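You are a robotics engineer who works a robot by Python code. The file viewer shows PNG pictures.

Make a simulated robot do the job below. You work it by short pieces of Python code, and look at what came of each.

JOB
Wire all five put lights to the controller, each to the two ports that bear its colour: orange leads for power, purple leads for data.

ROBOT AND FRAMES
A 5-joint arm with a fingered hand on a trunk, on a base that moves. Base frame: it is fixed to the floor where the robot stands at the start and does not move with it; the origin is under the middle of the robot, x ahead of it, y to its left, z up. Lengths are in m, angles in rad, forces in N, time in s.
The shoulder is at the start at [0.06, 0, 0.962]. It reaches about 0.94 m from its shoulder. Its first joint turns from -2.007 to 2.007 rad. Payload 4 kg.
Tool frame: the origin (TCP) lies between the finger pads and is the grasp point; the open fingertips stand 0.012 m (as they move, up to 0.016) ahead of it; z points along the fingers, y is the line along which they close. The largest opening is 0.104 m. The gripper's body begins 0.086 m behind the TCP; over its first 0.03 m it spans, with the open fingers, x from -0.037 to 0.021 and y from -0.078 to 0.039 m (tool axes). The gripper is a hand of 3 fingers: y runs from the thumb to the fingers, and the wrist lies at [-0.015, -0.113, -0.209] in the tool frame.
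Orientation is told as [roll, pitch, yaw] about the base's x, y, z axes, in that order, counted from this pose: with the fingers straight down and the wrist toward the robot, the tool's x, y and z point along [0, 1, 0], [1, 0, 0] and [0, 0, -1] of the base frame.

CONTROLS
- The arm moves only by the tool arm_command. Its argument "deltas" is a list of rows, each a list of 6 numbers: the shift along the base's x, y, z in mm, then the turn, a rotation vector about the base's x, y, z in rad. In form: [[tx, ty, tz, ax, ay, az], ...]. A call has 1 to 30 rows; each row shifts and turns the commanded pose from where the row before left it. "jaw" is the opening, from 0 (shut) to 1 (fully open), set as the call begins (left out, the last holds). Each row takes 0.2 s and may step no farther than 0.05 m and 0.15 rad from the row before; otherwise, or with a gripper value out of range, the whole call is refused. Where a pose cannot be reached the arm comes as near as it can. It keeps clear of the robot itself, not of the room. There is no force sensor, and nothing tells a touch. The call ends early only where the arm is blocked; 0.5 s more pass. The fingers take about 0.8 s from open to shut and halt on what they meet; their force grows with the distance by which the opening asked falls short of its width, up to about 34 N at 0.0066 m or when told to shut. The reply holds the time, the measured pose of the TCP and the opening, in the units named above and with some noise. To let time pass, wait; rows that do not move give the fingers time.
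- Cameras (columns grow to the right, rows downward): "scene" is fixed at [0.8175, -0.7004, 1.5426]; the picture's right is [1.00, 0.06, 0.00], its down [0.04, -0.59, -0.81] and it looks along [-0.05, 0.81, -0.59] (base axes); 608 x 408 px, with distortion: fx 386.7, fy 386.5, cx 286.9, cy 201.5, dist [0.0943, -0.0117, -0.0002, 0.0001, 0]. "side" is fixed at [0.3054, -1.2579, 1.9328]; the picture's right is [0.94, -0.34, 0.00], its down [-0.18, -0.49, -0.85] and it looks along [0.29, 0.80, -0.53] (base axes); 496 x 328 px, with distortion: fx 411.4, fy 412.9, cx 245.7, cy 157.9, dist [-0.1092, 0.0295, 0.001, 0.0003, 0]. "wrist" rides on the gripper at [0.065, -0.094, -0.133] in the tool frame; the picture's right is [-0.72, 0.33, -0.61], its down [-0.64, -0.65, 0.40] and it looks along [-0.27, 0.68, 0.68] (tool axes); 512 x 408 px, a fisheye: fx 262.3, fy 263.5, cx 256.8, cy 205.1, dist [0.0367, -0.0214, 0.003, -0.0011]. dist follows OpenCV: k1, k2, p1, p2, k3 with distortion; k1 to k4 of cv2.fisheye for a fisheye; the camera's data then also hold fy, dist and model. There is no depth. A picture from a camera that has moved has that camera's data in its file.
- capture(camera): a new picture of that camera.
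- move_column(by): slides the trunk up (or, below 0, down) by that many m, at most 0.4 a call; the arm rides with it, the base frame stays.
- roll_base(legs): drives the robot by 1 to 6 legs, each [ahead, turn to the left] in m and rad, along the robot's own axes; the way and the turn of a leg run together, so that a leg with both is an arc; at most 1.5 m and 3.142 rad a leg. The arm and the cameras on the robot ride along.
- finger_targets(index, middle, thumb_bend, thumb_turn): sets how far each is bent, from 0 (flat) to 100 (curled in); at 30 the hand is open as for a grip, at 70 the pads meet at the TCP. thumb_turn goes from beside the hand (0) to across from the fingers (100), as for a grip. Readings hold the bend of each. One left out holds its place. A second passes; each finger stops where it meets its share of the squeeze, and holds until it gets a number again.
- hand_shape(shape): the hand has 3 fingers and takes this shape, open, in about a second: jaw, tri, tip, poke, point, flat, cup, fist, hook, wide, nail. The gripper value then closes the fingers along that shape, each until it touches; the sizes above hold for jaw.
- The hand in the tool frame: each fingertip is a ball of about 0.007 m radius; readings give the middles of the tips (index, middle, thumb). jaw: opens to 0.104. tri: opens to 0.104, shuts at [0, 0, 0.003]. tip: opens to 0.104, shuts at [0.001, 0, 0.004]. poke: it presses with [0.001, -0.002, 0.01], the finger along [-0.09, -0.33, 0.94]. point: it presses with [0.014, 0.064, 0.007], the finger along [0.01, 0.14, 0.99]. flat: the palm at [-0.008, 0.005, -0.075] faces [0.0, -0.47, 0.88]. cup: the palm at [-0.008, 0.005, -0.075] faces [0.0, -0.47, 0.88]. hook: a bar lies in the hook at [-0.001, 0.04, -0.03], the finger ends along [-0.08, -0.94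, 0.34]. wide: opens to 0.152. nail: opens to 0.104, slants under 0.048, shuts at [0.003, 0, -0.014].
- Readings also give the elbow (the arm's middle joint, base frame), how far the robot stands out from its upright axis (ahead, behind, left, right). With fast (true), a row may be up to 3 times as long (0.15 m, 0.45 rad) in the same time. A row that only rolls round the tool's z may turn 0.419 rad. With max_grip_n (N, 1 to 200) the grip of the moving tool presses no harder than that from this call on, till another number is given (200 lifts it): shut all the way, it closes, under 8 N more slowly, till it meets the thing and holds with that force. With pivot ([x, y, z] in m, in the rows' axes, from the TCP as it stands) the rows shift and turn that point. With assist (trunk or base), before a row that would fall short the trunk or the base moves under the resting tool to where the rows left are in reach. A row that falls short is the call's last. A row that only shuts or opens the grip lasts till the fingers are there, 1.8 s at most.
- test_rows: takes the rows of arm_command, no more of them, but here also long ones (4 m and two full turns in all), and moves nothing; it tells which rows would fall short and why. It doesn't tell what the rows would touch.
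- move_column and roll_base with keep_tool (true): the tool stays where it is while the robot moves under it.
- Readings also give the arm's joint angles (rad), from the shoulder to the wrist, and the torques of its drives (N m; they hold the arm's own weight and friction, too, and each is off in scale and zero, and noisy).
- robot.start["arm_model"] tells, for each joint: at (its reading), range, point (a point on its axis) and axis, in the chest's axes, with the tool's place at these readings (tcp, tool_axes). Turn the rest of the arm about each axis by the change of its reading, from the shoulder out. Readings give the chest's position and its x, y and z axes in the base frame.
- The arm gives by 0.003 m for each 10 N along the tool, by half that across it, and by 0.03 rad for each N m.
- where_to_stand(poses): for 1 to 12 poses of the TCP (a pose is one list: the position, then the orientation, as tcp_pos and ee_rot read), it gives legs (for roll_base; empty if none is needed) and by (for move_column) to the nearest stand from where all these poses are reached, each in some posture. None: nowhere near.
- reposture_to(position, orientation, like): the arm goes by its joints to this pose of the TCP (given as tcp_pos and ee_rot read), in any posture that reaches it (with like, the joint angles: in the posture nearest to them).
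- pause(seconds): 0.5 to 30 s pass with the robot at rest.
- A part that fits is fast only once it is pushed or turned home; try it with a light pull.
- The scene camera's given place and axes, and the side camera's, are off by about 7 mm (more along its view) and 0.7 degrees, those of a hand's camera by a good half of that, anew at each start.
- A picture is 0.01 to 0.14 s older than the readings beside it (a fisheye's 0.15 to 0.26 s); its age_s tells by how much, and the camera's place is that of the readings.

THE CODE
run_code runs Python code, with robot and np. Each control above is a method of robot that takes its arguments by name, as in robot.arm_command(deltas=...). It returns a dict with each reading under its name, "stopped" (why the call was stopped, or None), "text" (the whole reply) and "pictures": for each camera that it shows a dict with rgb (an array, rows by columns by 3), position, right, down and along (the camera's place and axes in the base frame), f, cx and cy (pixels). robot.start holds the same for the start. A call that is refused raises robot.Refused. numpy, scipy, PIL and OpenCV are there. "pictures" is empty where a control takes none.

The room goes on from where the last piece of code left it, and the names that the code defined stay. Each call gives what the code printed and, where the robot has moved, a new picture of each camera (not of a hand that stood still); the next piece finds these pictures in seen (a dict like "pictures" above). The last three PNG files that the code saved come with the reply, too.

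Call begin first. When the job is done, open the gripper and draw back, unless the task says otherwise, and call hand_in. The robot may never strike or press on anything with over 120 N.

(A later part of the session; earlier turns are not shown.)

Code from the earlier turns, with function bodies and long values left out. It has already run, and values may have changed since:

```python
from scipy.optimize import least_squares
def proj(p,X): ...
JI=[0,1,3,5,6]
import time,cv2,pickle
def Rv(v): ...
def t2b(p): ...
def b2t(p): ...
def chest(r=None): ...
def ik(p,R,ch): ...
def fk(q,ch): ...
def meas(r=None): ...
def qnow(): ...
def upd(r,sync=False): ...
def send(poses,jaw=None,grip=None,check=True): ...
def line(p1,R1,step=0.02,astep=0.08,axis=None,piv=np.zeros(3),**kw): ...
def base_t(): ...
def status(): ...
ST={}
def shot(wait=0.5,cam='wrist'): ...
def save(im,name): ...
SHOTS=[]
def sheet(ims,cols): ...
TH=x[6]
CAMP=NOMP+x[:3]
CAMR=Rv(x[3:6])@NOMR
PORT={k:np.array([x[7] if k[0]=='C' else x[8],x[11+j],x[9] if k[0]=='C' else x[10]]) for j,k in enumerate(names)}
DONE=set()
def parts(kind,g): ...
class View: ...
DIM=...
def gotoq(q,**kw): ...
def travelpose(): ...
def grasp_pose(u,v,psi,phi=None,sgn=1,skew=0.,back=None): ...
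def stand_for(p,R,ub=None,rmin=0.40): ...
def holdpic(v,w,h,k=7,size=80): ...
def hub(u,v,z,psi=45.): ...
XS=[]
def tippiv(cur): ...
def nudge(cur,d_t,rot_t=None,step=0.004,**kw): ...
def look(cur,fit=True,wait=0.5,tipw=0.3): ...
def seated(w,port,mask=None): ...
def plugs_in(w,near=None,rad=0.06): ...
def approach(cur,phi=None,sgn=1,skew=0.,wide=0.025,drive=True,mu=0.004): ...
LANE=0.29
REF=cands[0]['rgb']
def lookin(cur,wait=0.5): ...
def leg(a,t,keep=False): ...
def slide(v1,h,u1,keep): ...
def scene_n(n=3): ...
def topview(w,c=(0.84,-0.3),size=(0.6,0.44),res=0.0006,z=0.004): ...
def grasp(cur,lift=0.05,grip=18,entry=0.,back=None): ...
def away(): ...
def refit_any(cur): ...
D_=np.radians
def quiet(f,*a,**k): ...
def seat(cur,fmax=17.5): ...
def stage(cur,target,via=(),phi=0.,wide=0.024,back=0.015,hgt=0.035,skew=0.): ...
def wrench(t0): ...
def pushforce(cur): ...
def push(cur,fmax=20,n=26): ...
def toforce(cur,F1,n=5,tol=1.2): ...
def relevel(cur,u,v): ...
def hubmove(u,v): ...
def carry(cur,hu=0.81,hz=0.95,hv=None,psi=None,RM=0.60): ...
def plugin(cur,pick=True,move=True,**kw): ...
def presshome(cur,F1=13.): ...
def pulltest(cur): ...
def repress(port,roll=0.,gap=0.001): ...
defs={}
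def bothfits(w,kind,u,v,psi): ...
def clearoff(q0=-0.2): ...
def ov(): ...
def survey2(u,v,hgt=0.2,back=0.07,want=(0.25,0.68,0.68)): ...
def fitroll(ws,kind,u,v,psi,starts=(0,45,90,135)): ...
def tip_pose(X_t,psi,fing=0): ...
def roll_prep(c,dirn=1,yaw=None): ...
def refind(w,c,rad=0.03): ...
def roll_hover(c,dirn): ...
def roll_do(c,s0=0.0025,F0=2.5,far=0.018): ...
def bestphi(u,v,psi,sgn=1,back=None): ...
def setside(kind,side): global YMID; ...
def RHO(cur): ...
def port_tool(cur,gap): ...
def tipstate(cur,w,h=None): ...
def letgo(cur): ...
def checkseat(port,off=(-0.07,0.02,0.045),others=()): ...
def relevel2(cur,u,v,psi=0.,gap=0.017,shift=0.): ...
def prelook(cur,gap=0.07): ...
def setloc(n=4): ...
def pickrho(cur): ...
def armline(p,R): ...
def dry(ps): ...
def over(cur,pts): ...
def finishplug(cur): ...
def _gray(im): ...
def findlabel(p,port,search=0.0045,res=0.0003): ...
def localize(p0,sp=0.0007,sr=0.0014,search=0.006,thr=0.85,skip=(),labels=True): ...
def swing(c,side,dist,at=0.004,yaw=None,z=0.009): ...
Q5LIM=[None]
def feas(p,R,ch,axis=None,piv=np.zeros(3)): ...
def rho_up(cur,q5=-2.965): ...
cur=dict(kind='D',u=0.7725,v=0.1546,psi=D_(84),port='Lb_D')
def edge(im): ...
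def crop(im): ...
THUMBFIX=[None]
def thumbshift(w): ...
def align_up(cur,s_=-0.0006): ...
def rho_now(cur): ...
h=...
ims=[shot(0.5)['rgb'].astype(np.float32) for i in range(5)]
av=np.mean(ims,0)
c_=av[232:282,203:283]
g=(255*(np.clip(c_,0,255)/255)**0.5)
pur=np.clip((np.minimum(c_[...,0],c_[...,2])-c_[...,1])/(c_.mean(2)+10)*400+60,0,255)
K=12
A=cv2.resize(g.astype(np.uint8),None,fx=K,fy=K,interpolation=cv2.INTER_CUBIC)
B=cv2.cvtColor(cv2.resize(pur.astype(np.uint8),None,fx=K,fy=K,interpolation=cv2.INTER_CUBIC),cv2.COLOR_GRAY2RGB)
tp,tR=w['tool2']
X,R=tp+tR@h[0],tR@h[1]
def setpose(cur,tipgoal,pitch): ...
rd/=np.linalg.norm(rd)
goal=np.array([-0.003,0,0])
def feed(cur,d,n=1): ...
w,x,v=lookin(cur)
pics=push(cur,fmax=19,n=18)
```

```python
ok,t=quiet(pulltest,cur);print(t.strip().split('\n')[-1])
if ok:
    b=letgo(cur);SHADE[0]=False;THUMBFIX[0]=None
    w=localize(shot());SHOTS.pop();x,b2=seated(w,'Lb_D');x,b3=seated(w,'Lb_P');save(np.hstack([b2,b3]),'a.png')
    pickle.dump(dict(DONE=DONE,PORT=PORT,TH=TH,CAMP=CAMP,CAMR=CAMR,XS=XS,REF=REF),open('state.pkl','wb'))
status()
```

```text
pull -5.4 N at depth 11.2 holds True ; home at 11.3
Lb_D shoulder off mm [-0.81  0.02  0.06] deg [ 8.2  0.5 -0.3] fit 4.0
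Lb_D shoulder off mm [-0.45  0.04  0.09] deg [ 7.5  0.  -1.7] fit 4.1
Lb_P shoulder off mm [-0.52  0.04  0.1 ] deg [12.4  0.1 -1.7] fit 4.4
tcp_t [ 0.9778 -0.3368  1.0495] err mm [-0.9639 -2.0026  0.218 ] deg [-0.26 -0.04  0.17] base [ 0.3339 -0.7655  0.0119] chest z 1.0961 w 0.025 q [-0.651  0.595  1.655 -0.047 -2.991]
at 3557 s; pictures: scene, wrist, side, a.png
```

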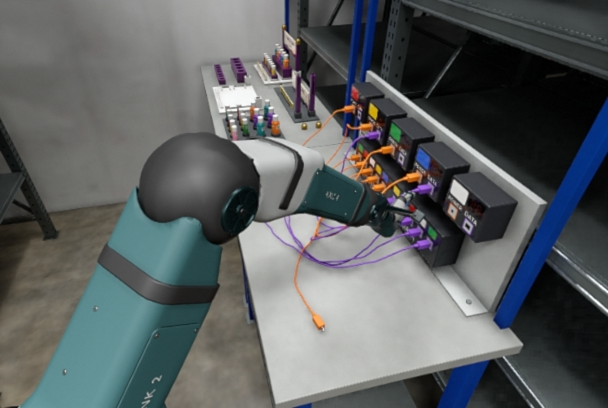

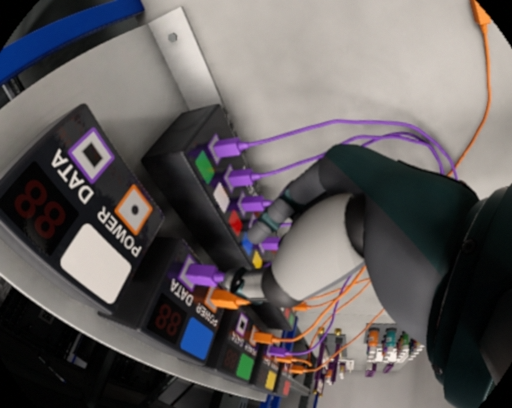

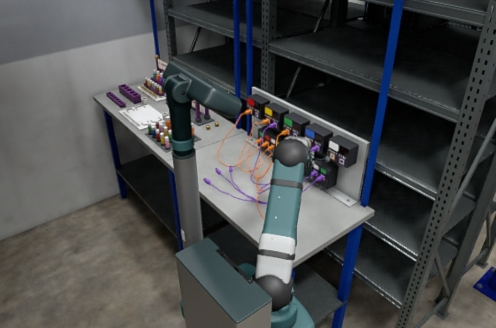

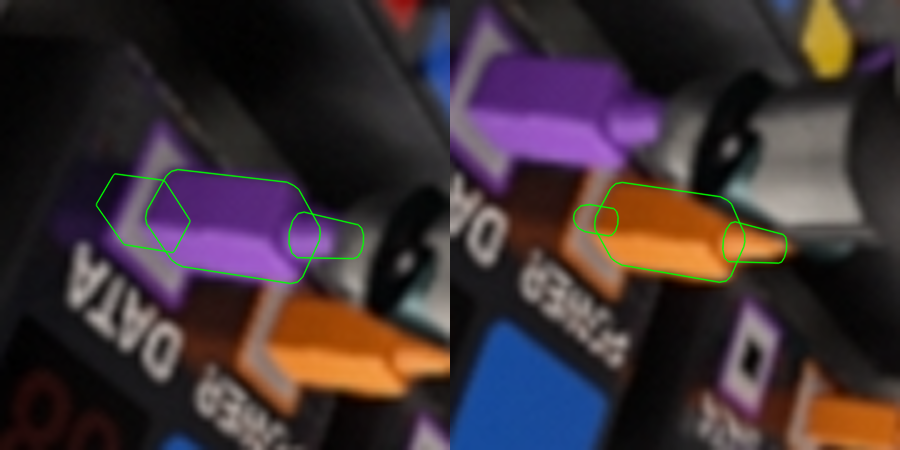

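```python
pc,Rc=ST['cmd'];line(pc+t2b([-0.04,-0.04,0.01]),Rc,step=0.012);pc,Rc=ST['cmd'];line(pc+t2b([-0.04,0.0,0.05]),Rc,step=0.015)
Q5LIM[0]=None
hub(0.76,-0.36,1.10,230.);w=localize(shot());SHOTS.pop();P=plugs_in(w)
save(topview(w,(0.84,-0.2),(0.7,0.42),0.0007,z=0.006),'a.png')
```

```text
P u 0.7584 v -0.4554 psi -78.7 fit 2.9
D u 0.8468 v 0.0464 psi 50.9 fit 4.2
D u 0.7805 v 0.0686 psi 84.9 fit 2.5
D u 0.6952 v 0.0332 psi 94.1 fit 2.2
at 3568 s; pictures: scene, wrist, side, a.png
```

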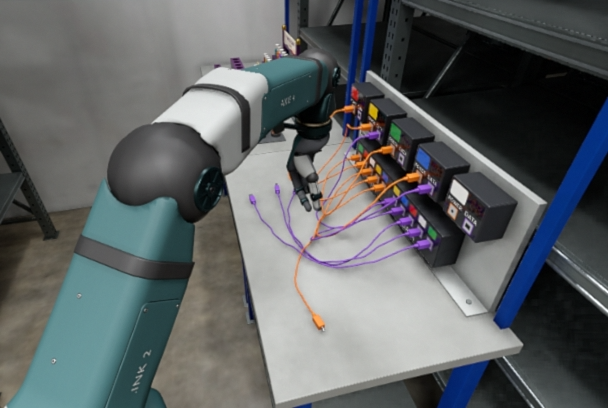

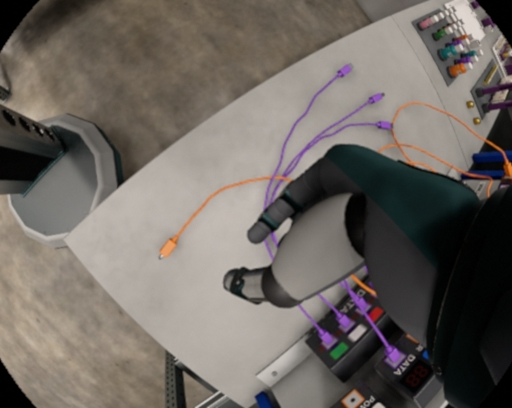

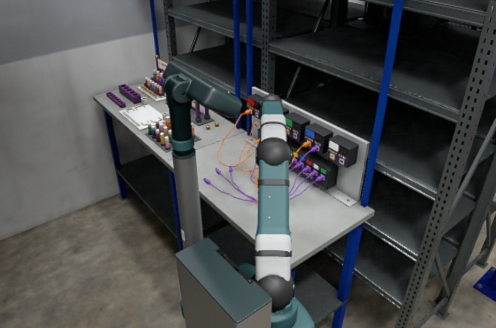

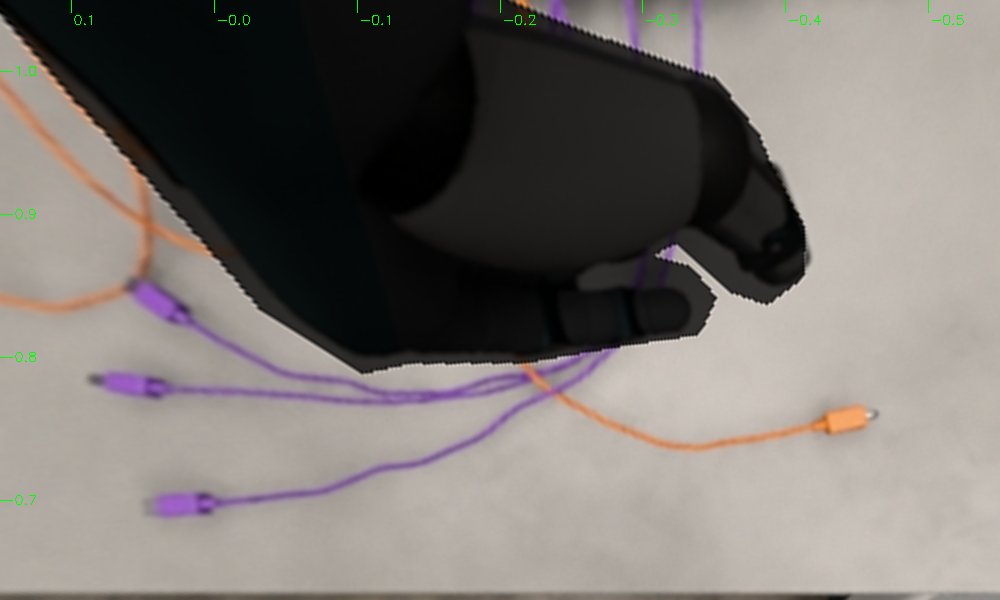

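```python
cur=dict(kind='D',u=0.6957,v=0.0335,psi=D_(93),port='Lg_D')
def leave_right(v1,u1=LANE):
    travelpose();b=base_t()
    if b[0]>LANE+0.015 and abs(b[2])<0.5: leg((LANE-b[0])/np.cos(b[2]),0)
    slide(v1,np.pi/2,min(u1,LANE),False)
ub,v1=stand_for(*grasp_pose(cur['u'],cur['v'],cur['psi']),rmin=0.38);leave_right(v1,ub)
a=approach(cur);w=localize(shot());SHOTS.pop();o_,im=bothfits(w,'D',cur['u'],cur['v'],cur['psi'])
if o_[0][1]<o_[1][1]: b=grasp(cur);save(np.hstack([a,b]),'a.png')
else: save(im,'a.png')
status()
```

```text
stand [ 0.2858 -0.4592  0.0479] wanted 0.286 -0.458 az err deg -0.09
hover fit [0.6959 0.0349 1.6408] psi 94.0 e 3.5 moved mm [0.2 1.4]
D flat [0.6958 0.0349 1.6399] 3.60 | side [0.6942 0.0333 1.661 ] 4.31 psi 94
before closing: off mm [-0.2  0.6  1.9] [-1.1 -0.2  0.9] w 0.025 tq [-0.62, -17.33, -4.33, -0.88, 0.03]
held width 0.0121 [[0.0014, 0.0117, 0.0047], [-0.0096, -0.0017, -0.0591], [-0.0002, -0.0137, 0.0031]]
hold shoulder [-0.56 -0.67  0.04] tip [11.44 -0.86  0.1 ] roll,pitch,yaw [-2.7 -0.3 -0.9] fit 3.5
tcp_t [0.6965 0.0143 0.9092] err mm [-0.12   -0.768  -3.2453] deg [ 0.09 -0.51  0.1 ] base [ 0.2858 -0.4591  0.0479] chest z 1.0969 w 0.0121 q [-0.82   0.621  2.169 -0.695  1.107]
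at 3599 s; pictures: scene, wrist, side, a.png
```

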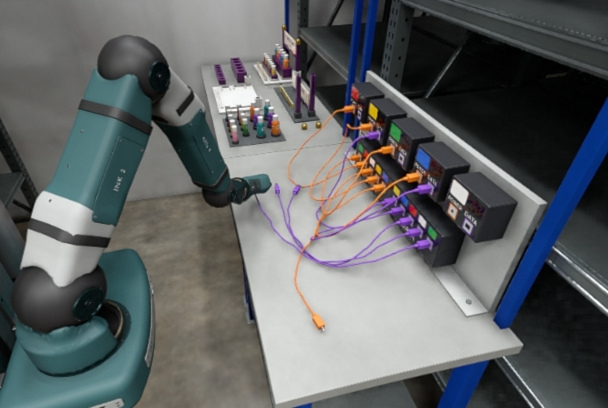

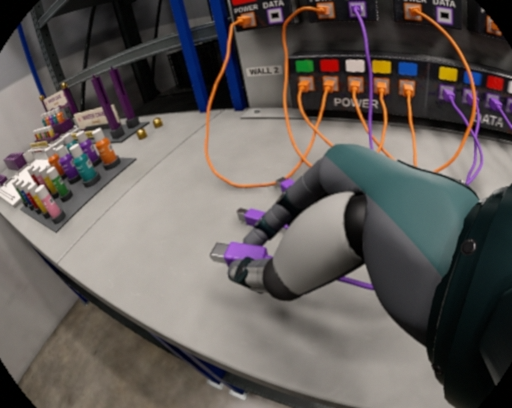

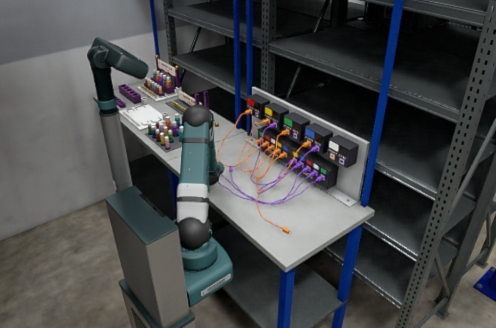

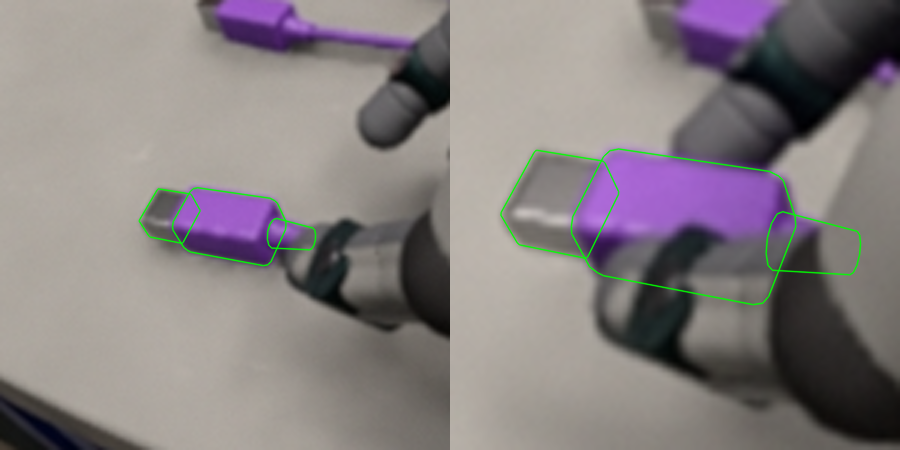

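```python
hp=cur['h'];cur['h']=(hp[0],hp[1]@Rv([0,D_(-2),D_(2)]))
carry(cur,hz=1.02,hu=0.77,hv=-0.06,psi=65.,RM=0.61);cur['h']=hp;status()
over(cur,[(0.80,-0.09,1.15),(0.92,-0.14,1.14)]);cur['bg']=scene_n()['rgb']
a=prelook(cur,gap=0.025);save(a,'a.png');status()
```

```text
hubs 0.77 -0.06, 0.76 -0.02 stand -0.46 -> -0.06 -> 0.40
stand [ 0.3208  0.4    -0.0141] wanted 0.328 0.401 az err deg 0.38
tcp_t [ 0.7662 -0.0111  1.0175] err mm [0. 0. 0.] deg [0. 0. 0.] base [ 0.3208  0.4    -0.0141] chest z 1.0961 w 0.0101 q [0.848 0.691 1.215 1.244 0.201]
hold shoulder [-0.35  0.06  1.93] tip [11.63 -0.13  2.59] roll,pitch,yaw [ 0.1 -3.2 -0.9] fit 3.6
rho 0.0 az err 0.2 D 0.660
tcp_t [ 0.9965 -0.1641  1.0705] err mm [-1.1466 -0.7307  2.2397] deg [ 0.05 -0.26 -0.25] base [ 0.3206  0.4001 -0.0141] chest z 1.0959 w 0.0102 q [0.777 0.869 1.079 0.159 1.154]
at 3689 s; pictures: scene, wrist, side, a.png
```

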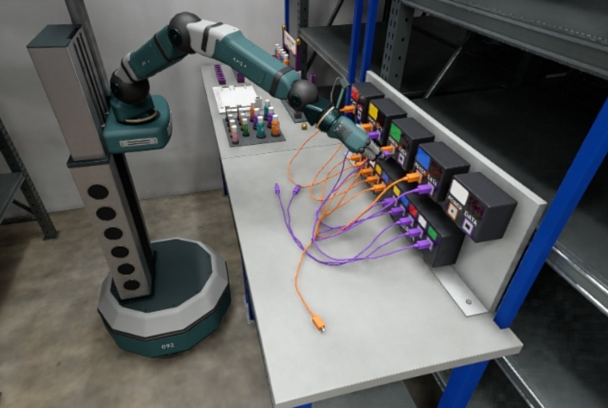

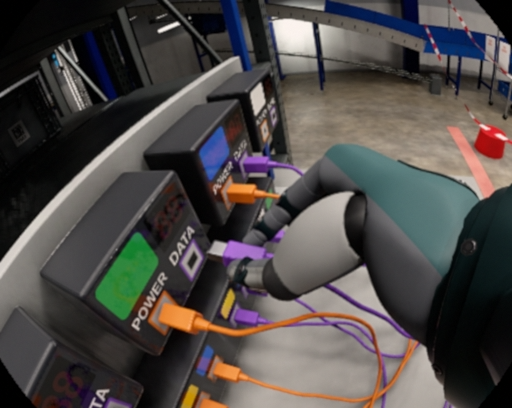

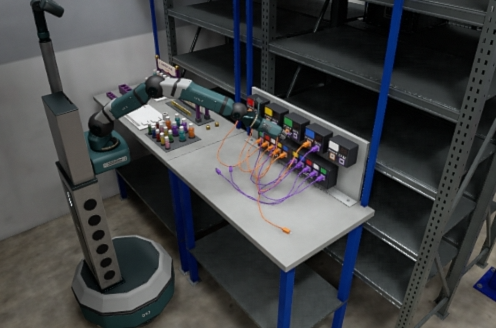

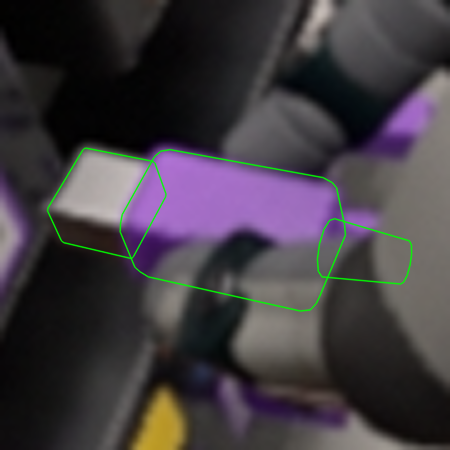

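```python
finishplug(cur);status()
```

```text
tip [-20.1    0.11   1.1 ] ang [-1.3 -1.   0.8] | by hand [-20.08  -0.51   1.02] | fit 3.6 n5 lag [-
tip [-12.95   0.85   0.61] ang [ 0.9 -1.8  2.2] | by hand [-12.69   0.12  -0.13] | fit 4.4 n5 lag [-
hold shoulder [-0.64  0.71  2.16] tip [11.29  1.23  3.38] roll,pitch,yaw [-0.6 -5.8  2.5] thumb -2.9
scene depth shift -0.75 mm n 46 rms 3.2 [74.  4.]
tip [-3.25 -0.09  0.64] ang [ 2.6 -1.   2.4] | by hand [-3.25 -0.09  0.64] | fit 0.0 n4 lag [-1.   0
tip [-2.13  0.41  0.47] ang [ 2.5 -1.   2.4] | by hand [-2.13  0.41  0.47] | fit 0.0 n4 lag [-0.   0
  0.60 [ 3. -3.  4.1] 0.3N | 1.64 [ 3.8 -3.9 2.7] 0.7N | 1.85 [ 3.8 -3.4 2.8] 0.7N | 2.55 [ 3. -1.9 3.8] 2.7N | 3.07 [-0.4 0.9 6.2] 3.5N | 3.06 [-1.1 1.9 5.4] 3.6N | 3.93 [-0.2 2.7 2.5] 4.8N | 4.12 [0.2 3.1 1.5] 6.8N | 6.03 [ 1.5 1.4 -0.5] 6.2N | 6.41 [2. 1.9 0.4] 8.1N | 7.01 [2. 3.1 1.5] 10.5N | 7.57 [2. 3.7 1.9] 12.1N | 8.16 [2.5 3.4 1.5] 14.4N | 11.82 [3.3 1.8 0. ] 10.7N | 12.22 [3.9 1.8 1.2] 12.8N | 12.32 [3.8 1.1 1. ] 14.5N
push ends: ok True force [14.5  2.4  0.9] [[0.0039, 0.0112, 0.0039], [-0.0096, -0.0017, -0.0591], [0.0041, -0.0133, 0.0031]]
ymid-thumb 2.68 thumb -3.26 | hold shoul
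depth 6.89 off [-0.05  0.03] ang [6.6 0.2 1. ] F 3.8 fit 3.8 ... pull -2.1 N at depth 6.9 holds False ; home at 0.0
tcp_t [ 1.0298 -0.165   1.0491] err mm [-4.2943 -2.004  -1.1123] deg [ 0.11  0.17 -0.34] base [ 0.3205  0.4    -0.0161] chest z 1.0965 w 0.0104 q [0.747 1.03  0.799 0.346 1.124]
at 3716 s; pictures: scene, wrist, side, a.png
```

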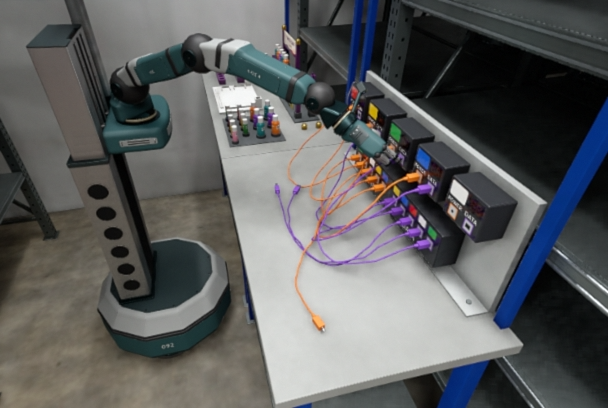

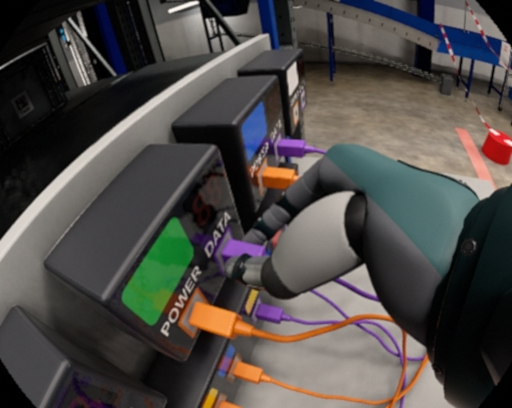

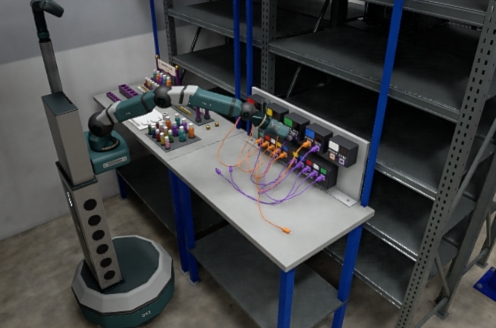

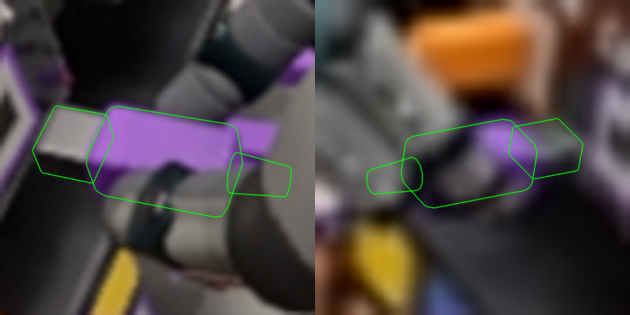

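```python
ims=[]
for i in range(3):
    w,x,v=lookin(cur);print(w['ports'],(w['locd']*1000).round(1),w['locerr'].tolist(),wrench(cur['t0']).round(1),b2t(meas()[0]-ST['cmd'][0]).round(4));ims.append(holdpic(v,w,cur['h'],k=5,size=90)[:,:450])
save(np.hstack(ims),'a.png');print(defs['avgtool'][1]);print(defs['recam'][1]);print(defs['upd'][1])
```

```text
depth 11.74 off [0.01 0.  ] ang [ 3.2 -1.9 -2.2] F -1.2 fit 3.1 | ymid-thumb 2.36 thumb -3.09 | hold shoulder [-0.43 -0.2   3.05] tip [11.48 -0.74  4.43] roll,pitch,yaw [ 0.3 -6.6 -2.6] w 0.0103
['lg_p', 'lg_d', 'lw_p'] [ 0.8  0.5 -0.6  2.   0.6 -0.3] [[-0.06, 0.01], [0.05, -0.04], [-0.01, 0.13]] [-1.2  1.8 -2.5] [-0.0019 -0.0002  0.0017]
depth 14.09 off [-0.06  0.04] ang [3.8 5.  5. ] F -0.9 fit 3.7 | ymid-thumb 3.02 thumb -2.15 | hold shoulder [3.42 0.54 3.88] tip [15.38  1.51  3.83] roll,pitch,yaw [0.3 0.2 4.6] w 0.0098
Traceback (most recent call last):
  File "code195", line 3, in <module>
    w,x,v=lookin(cur);print(w['ports'],(w['locd']*1000).round(1),w['locerr'].tolist(),wrench(cur['t0']).round(1),b2t(meas()[0]-ST['cmd'][0]).round(4));ims.append(holdpic(v,w,cur['h'],k=5,size=90)[:,:450])
                                                                 ^^^^^^^^^^^^^^^^^^
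AttributeError: 'NoneType' object has no attribute 'tolist'
at 3717 s; pictures: scene, wrist, side
```

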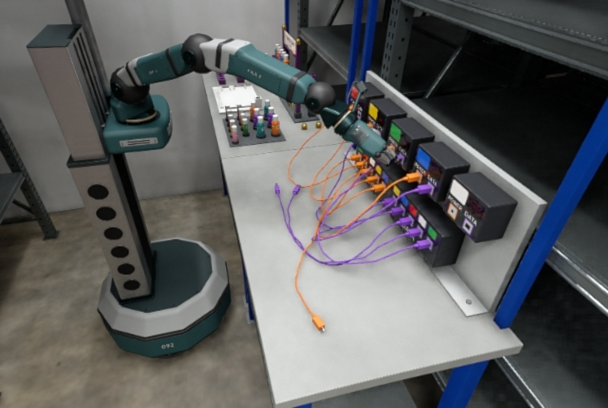

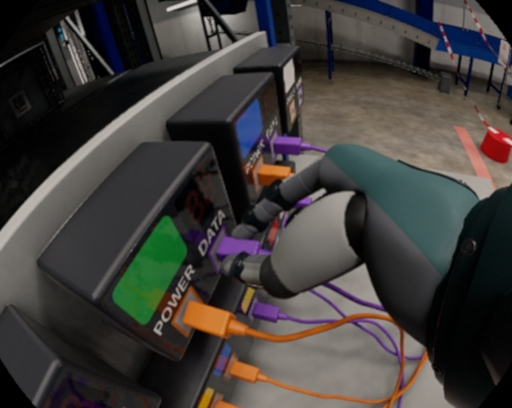

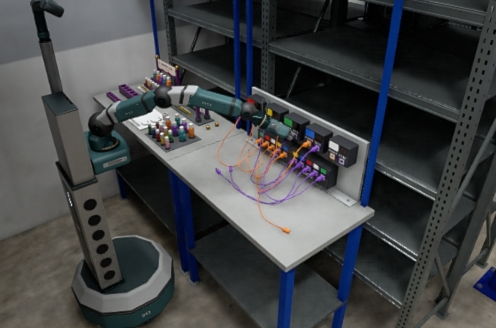

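```python
L=[]
for i in range(3):
    r=upd(robot.pause(seconds=0.5));L.append((b2t(meas()[0]-ST['cmd'][0]).round(4),wrench(cur['t0']).round(1),ST['r']['fingertips'][0],ST['r']['fingertips'][2]))
for l in L: print(l)
b=letgo(cur);save(b,'a.png');status()
```

```text
(array([0.0002, 0.0001, 0.0011]), array([ 0.9,  1.1, -0.8]), [0.0036, 0.0108, 0.0038], [0.0042, -0.013, 0.0027])
(array([-0.0001, -0.0013,  0.0019]), array([-1.6,  1.6, -2.7]), [0.001, 0.0109, 0.0037], [0.0022, -0.0136, 0.0025])
(array([ 0.0002, -0.0011,  0.0017]), array([-1.6,  1.1, -2.7]), [0.001, 0.0109, 0.0037], [0.0028, -0.013, 0.0026])
Lg_D shoulder off mm [-0.72 -0.03  0.03] deg [ 3.1 -1.5 -1.5] fit 3.4
tcp_t [ 0.9785 -0.1633  1.0849] err mm [-0.5832 -0.2666 -0.3123] deg [-0.06 -0.27 -0.11] base [ 0.3206  0.4001 -0.0141] chest z 1.0968 w 0.0257 q [0.791 0.827 1.068 0.274 1.1  ]
at 3723 s; pictures: scene, wrist, side, a.png
```

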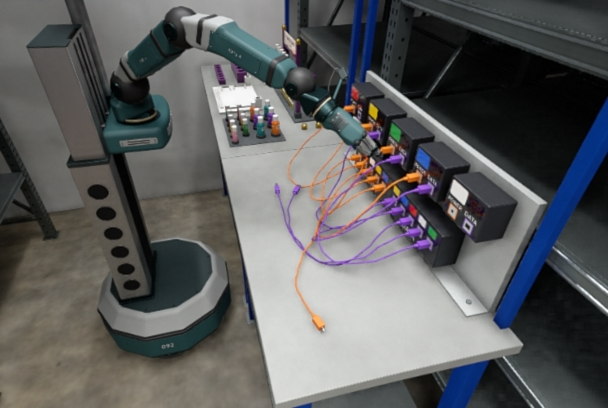

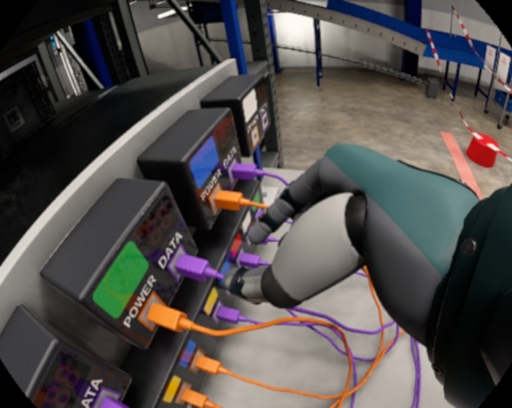

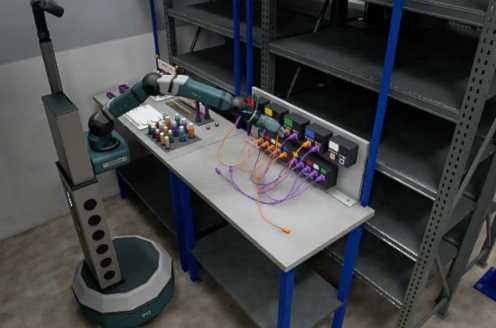

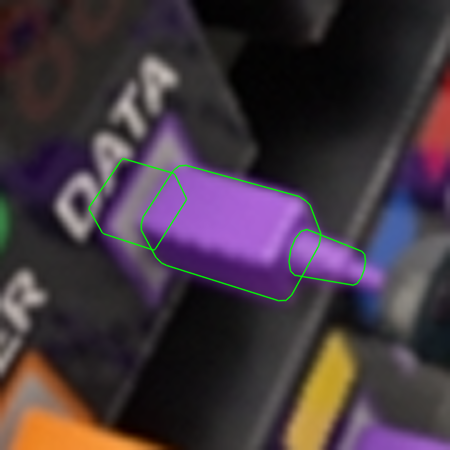

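```python
import inspect, glob
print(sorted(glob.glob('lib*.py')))
w=localize(shot());SHOTS.pop()
for p in ['Lg_D','Lg_P','Lb_D','Lb_P','Ly_D']:
    try: print(p,seated(w,p))
    except Exception as e: print(p,'err',e)
from PIL import Image
Image.fromarray(w['rgb']).resize((1024,816)).save('w.png')
print(DONE)
```

```text
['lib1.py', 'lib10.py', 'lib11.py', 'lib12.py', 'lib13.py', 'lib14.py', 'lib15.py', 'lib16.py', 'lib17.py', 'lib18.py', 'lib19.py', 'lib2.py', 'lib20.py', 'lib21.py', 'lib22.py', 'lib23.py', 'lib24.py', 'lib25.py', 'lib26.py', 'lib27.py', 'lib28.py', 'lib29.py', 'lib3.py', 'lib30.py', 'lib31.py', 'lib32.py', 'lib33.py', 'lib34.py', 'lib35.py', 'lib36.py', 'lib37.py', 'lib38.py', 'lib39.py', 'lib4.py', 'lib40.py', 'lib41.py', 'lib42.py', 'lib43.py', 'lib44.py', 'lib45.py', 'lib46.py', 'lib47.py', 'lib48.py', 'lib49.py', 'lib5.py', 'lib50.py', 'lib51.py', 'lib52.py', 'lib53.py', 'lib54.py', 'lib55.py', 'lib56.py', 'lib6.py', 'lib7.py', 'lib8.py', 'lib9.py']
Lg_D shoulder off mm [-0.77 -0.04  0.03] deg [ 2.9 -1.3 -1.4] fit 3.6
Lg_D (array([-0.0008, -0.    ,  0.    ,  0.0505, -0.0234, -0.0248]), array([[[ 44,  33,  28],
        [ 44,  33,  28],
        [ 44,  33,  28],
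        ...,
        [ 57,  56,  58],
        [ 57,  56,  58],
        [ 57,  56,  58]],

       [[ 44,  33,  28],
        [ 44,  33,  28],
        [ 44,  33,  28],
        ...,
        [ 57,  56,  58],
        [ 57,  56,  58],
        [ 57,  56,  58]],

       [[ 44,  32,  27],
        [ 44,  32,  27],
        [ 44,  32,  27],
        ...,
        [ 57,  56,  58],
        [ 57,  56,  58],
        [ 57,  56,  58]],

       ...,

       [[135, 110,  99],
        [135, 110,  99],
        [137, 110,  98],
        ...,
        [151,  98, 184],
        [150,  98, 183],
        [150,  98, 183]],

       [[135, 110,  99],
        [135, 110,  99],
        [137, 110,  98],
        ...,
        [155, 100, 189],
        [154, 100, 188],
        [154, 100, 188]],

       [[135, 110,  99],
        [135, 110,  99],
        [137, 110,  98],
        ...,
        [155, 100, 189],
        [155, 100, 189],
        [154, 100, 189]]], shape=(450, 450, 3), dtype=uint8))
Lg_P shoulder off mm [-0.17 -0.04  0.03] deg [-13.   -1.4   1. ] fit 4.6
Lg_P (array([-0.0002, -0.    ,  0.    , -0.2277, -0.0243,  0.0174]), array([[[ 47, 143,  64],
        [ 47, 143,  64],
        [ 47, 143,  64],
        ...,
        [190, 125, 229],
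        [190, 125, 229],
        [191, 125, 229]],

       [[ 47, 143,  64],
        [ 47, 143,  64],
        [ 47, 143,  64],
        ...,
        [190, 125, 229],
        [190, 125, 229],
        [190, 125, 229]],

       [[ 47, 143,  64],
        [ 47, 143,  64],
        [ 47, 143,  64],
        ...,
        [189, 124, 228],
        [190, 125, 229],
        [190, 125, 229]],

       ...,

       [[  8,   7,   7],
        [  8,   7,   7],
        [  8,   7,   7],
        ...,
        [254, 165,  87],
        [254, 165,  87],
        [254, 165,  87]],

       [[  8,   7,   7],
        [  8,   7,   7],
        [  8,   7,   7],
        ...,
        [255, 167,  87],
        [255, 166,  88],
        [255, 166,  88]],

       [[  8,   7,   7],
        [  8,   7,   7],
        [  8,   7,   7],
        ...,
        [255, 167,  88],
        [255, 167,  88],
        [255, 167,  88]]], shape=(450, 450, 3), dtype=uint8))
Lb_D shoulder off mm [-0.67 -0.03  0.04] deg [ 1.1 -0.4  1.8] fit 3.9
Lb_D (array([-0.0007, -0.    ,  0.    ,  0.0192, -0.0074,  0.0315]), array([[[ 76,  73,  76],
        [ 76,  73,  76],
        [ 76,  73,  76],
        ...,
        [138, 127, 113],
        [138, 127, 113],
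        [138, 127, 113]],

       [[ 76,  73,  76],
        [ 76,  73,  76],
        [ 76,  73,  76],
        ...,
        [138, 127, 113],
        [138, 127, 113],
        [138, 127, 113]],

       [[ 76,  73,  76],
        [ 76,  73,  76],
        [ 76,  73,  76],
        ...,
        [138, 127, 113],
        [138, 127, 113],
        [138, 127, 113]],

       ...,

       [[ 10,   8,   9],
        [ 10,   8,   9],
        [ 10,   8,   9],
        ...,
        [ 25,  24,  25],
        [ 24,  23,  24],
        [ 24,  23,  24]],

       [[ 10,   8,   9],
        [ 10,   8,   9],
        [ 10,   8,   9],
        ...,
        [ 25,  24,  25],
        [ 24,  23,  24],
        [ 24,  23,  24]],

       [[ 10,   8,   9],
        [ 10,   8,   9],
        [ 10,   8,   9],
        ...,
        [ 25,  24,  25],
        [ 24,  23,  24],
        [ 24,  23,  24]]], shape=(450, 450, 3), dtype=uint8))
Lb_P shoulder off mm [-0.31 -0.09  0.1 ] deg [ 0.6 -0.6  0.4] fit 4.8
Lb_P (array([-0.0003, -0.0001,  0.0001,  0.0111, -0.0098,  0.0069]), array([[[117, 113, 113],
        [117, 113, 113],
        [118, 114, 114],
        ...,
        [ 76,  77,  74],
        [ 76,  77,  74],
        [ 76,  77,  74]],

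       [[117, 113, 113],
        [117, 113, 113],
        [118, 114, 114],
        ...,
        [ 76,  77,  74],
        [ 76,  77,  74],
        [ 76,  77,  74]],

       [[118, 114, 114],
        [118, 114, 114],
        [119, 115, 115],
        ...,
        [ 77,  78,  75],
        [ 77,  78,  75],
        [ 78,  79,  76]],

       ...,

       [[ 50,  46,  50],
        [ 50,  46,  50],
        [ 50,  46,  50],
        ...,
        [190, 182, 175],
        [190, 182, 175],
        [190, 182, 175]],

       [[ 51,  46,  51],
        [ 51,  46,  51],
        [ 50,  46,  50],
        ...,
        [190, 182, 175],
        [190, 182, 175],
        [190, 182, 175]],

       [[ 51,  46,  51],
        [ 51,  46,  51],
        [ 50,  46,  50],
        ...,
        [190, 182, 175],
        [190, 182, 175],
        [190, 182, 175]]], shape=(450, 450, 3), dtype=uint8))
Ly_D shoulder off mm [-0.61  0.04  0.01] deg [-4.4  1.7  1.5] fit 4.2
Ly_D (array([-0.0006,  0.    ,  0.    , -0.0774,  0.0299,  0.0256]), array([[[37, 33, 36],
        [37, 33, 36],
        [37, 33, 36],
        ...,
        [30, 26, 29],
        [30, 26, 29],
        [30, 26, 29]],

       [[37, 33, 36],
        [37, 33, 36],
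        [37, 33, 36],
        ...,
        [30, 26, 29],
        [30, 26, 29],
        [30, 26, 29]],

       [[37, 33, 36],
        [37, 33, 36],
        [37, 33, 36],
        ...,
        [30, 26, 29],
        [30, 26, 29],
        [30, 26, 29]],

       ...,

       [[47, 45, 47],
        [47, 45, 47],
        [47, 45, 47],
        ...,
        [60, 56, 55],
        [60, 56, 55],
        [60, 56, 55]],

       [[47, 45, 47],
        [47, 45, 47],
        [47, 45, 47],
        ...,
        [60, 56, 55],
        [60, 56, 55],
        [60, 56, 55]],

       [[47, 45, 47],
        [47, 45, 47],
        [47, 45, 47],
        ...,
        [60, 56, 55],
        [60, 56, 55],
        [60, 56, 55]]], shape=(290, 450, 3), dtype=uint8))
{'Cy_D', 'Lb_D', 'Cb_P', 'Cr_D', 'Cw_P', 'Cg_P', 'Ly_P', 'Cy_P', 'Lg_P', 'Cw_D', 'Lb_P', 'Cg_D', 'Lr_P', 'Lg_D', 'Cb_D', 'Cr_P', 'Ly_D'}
at 3723 s; pictures: scene, wrist, side, w.png
```

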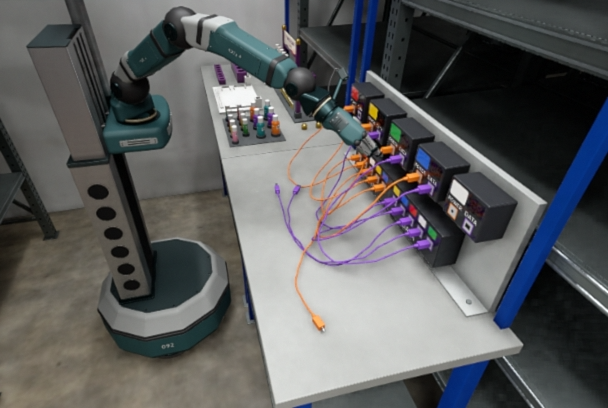

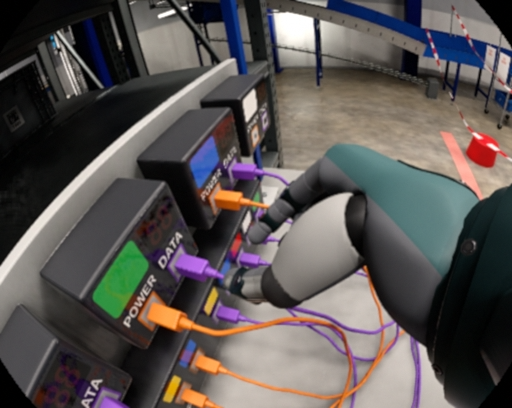

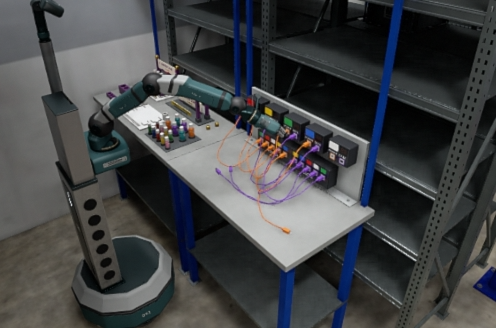

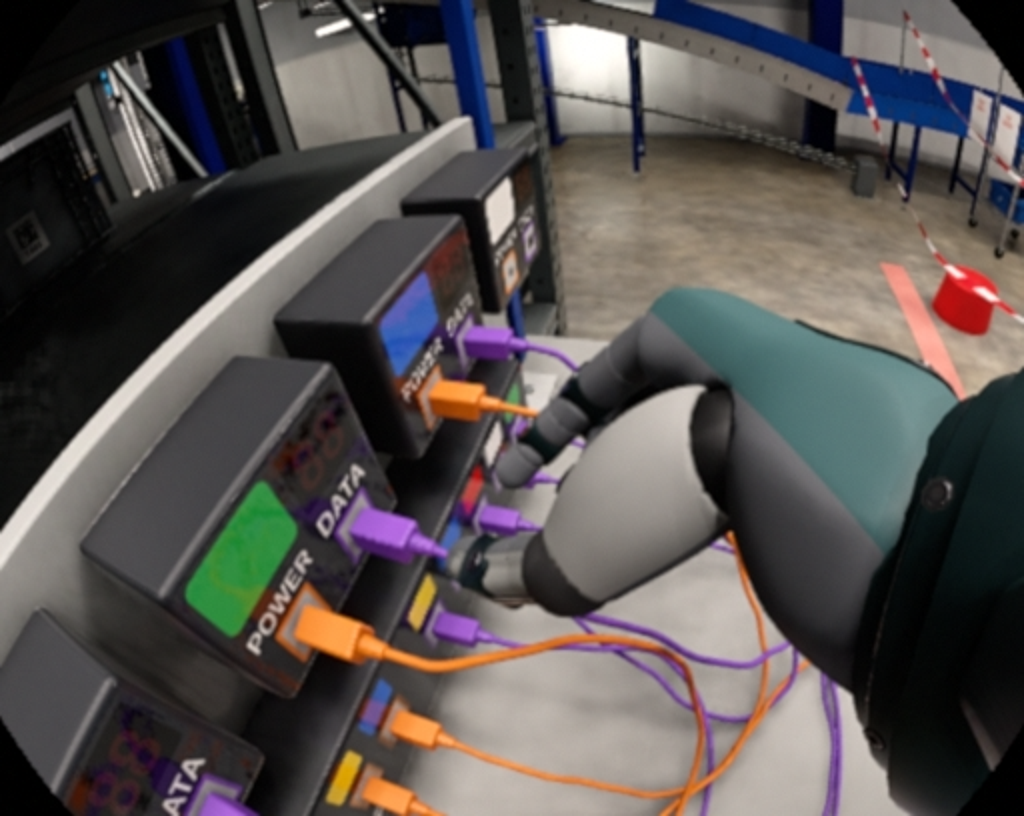

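```python
import ast
SRC={}
for i in range(1,57):
    s=open(f'lib{i}.py').read()
    try: t=ast.parse(s)
    except Exception as e: print(i,e);continue
    for n in t.body:
        if isinstance(n,ast.FunctionDef): SRC[n.name]=(i,ast.get_source_segment(s,n))
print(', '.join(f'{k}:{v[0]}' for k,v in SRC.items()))
def src(*ns):
    for n in ns: print('#',SRC[n][0]);print(SRC[n][1])
src('approach','grasp','carry','over','prelook','finishplug','hub','hubmove','swing','lay')
```

```text
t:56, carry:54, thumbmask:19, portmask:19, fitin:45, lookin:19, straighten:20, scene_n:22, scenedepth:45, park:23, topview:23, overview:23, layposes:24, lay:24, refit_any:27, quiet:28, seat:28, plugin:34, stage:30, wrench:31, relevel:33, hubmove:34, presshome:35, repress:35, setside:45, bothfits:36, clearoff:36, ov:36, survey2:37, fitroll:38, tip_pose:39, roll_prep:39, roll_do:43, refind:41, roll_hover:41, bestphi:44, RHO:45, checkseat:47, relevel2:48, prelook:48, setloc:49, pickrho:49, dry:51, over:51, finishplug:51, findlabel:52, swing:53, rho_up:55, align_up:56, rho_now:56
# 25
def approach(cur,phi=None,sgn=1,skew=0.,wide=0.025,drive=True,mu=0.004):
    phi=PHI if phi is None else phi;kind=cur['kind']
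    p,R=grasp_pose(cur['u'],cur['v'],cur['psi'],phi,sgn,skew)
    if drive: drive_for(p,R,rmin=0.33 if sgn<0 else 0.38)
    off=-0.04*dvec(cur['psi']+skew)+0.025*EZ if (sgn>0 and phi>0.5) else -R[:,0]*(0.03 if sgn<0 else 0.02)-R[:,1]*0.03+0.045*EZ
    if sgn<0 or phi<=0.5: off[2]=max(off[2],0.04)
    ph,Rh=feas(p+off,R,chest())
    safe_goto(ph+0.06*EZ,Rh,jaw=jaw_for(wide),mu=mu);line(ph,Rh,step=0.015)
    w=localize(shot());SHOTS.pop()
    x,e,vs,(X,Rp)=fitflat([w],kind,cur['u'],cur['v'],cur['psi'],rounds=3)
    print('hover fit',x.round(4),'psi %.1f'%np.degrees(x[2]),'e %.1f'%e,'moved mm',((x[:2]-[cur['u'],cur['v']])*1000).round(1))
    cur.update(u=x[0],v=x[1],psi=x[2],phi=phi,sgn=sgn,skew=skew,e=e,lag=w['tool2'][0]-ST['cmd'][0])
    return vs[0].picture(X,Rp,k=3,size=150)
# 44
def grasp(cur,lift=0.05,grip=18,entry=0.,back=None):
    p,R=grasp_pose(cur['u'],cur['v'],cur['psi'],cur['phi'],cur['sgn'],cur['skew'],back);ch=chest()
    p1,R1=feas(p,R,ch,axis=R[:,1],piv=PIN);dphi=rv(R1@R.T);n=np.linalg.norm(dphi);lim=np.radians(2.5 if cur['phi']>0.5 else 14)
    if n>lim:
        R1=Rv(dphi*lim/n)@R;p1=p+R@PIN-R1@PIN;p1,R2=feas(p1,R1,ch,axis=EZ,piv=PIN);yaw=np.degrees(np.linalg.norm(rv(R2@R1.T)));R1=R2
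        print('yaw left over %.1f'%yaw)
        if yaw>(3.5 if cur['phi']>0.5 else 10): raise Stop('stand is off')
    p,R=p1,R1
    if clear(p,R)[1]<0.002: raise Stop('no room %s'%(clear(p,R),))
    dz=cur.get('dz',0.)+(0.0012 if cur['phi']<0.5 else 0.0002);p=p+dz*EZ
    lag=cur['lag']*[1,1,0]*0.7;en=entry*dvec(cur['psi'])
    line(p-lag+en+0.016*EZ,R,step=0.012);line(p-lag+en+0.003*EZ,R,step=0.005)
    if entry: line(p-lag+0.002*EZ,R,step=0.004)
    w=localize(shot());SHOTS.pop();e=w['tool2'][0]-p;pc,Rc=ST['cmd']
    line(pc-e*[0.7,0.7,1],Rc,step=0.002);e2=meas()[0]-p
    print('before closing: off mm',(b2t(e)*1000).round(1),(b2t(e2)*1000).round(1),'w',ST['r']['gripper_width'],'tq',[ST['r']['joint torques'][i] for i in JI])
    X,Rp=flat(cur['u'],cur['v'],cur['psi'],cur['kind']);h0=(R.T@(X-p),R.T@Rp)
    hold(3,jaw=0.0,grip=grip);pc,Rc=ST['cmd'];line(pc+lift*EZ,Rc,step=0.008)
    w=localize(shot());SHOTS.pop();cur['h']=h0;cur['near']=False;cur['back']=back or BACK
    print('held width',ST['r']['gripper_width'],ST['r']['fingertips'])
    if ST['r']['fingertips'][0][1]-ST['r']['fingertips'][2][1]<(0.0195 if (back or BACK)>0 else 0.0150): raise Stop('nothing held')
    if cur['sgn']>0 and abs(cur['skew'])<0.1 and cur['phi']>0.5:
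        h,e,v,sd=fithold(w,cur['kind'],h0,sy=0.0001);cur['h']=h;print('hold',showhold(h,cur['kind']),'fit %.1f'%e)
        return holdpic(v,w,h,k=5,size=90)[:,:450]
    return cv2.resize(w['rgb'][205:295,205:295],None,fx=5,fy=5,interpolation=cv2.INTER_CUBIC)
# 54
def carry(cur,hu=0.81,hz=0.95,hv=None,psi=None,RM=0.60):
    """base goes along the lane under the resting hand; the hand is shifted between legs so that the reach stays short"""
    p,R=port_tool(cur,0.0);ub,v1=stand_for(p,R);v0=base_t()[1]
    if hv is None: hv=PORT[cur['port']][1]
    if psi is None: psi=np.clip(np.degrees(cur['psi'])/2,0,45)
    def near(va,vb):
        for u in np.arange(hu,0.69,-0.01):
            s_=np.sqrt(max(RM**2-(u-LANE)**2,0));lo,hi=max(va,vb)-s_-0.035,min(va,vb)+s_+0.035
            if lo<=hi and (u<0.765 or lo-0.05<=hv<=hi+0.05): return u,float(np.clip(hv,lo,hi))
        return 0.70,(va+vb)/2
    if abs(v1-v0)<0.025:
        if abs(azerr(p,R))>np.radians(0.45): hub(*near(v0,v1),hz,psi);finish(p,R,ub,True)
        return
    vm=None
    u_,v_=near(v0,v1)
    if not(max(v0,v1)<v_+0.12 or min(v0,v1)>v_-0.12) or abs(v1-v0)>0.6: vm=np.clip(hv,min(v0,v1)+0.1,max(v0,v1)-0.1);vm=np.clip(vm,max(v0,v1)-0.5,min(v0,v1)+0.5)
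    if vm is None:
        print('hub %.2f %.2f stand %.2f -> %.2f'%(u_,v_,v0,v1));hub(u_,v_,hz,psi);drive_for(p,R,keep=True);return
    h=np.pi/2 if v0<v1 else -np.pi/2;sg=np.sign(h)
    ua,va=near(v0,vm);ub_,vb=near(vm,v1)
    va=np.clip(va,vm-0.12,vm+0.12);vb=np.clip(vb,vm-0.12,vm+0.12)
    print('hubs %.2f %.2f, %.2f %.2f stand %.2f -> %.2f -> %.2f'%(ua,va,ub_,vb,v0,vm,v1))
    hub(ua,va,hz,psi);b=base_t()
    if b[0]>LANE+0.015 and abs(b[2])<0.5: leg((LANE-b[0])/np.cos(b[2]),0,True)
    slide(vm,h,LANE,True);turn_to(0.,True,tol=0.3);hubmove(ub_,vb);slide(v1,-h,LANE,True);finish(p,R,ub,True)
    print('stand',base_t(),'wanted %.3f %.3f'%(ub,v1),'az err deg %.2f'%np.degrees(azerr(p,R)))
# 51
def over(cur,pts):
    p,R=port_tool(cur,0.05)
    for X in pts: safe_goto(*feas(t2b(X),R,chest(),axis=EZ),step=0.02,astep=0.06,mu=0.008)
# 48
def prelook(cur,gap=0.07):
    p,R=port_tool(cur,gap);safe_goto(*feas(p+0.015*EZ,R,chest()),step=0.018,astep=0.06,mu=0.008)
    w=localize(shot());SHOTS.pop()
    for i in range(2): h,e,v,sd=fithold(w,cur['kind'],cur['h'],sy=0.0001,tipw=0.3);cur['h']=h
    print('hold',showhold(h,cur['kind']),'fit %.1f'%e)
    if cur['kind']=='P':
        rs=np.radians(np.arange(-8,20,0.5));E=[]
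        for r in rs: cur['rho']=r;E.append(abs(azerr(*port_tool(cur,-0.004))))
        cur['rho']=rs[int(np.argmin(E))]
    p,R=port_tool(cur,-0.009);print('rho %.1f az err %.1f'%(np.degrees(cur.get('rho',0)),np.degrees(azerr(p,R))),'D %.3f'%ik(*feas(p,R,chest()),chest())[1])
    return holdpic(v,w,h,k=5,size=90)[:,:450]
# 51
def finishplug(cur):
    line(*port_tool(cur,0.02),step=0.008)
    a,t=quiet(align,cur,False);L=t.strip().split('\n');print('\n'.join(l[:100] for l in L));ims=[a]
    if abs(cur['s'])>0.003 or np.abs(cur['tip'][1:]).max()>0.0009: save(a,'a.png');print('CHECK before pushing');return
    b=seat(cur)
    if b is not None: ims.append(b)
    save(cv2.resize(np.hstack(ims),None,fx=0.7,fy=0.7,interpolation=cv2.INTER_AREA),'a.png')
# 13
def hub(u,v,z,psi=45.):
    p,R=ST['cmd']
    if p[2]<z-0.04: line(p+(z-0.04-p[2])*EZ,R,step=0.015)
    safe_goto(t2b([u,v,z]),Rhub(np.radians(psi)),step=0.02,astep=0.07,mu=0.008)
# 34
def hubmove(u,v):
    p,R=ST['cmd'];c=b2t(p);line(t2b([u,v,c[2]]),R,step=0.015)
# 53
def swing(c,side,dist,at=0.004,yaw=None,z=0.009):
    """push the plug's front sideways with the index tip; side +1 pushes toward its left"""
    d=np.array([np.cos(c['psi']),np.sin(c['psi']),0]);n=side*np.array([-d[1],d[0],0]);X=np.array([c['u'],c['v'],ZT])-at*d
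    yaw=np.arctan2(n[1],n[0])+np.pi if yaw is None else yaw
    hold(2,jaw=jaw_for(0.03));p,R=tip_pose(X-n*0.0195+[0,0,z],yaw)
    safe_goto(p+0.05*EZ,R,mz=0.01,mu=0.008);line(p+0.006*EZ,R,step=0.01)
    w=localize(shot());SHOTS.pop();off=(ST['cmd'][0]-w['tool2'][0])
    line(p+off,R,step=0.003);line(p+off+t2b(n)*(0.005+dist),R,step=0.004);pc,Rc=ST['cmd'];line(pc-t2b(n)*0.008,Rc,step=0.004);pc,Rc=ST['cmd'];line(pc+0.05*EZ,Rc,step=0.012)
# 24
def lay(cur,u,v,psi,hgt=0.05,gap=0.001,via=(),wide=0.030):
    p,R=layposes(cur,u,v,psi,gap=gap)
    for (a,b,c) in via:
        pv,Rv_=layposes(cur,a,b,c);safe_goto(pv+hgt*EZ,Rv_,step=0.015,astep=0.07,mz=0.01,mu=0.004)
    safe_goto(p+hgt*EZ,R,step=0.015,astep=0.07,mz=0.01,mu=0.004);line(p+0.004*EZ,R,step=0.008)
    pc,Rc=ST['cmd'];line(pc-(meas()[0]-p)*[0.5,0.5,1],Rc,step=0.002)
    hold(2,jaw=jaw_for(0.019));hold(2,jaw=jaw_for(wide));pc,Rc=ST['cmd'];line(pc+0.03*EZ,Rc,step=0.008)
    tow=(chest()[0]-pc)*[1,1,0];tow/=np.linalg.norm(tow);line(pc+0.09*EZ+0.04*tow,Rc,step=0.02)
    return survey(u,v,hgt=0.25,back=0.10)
at 3723 s; pictures: none, as the robot has not moved
```

```python
pc,Rc=ST['cmd']
line(pc+t2b([-0.05,0.02,0.06]),Rc,step=0.012)
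pc,Rc=ST['cmd']
line(pc+t2b([-0.10,0.06,0.08]),Rc,step=0.025)
gotoq([0.45,0.05,1.75,1.1,1.0])
src('ov','survey2','topview','dry','seat')
allsrc={k:v[1] for k,v in defs.items()}
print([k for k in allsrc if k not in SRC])
ov()
```

```text
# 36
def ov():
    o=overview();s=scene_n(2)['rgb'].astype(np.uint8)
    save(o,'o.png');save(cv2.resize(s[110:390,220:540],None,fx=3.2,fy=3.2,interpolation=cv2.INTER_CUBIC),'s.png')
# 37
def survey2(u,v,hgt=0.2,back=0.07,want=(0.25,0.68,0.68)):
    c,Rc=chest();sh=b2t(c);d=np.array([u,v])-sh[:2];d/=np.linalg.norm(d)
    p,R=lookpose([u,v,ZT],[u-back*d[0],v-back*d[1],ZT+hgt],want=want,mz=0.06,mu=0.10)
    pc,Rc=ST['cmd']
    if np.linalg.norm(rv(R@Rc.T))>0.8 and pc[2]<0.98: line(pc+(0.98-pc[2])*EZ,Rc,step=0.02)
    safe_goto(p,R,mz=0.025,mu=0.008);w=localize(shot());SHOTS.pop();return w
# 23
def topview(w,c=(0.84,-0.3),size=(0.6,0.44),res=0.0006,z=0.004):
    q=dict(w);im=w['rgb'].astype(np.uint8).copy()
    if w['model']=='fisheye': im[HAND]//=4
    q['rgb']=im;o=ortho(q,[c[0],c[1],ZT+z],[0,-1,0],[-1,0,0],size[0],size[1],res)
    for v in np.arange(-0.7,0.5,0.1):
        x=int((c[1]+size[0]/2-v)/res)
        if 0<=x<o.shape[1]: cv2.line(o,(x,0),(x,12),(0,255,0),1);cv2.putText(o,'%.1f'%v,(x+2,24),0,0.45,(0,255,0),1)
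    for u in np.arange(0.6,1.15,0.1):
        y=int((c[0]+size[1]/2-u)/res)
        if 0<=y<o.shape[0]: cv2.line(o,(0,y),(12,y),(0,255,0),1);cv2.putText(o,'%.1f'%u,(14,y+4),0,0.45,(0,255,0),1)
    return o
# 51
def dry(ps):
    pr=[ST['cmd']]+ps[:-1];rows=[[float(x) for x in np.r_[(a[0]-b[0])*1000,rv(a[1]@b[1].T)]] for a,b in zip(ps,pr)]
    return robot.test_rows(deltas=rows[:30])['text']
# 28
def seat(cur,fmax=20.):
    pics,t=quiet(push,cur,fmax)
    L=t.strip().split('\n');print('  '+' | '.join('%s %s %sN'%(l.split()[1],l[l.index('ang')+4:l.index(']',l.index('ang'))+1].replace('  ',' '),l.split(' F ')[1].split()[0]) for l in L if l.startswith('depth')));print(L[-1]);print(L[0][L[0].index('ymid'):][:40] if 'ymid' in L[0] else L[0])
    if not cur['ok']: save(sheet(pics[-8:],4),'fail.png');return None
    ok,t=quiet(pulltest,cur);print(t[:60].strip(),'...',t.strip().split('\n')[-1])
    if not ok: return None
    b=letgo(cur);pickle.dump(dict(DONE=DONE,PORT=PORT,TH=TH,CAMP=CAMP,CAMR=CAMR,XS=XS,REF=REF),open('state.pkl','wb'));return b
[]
at 3731 s; pictures: scene, wrist, side, o.png, s.png
```

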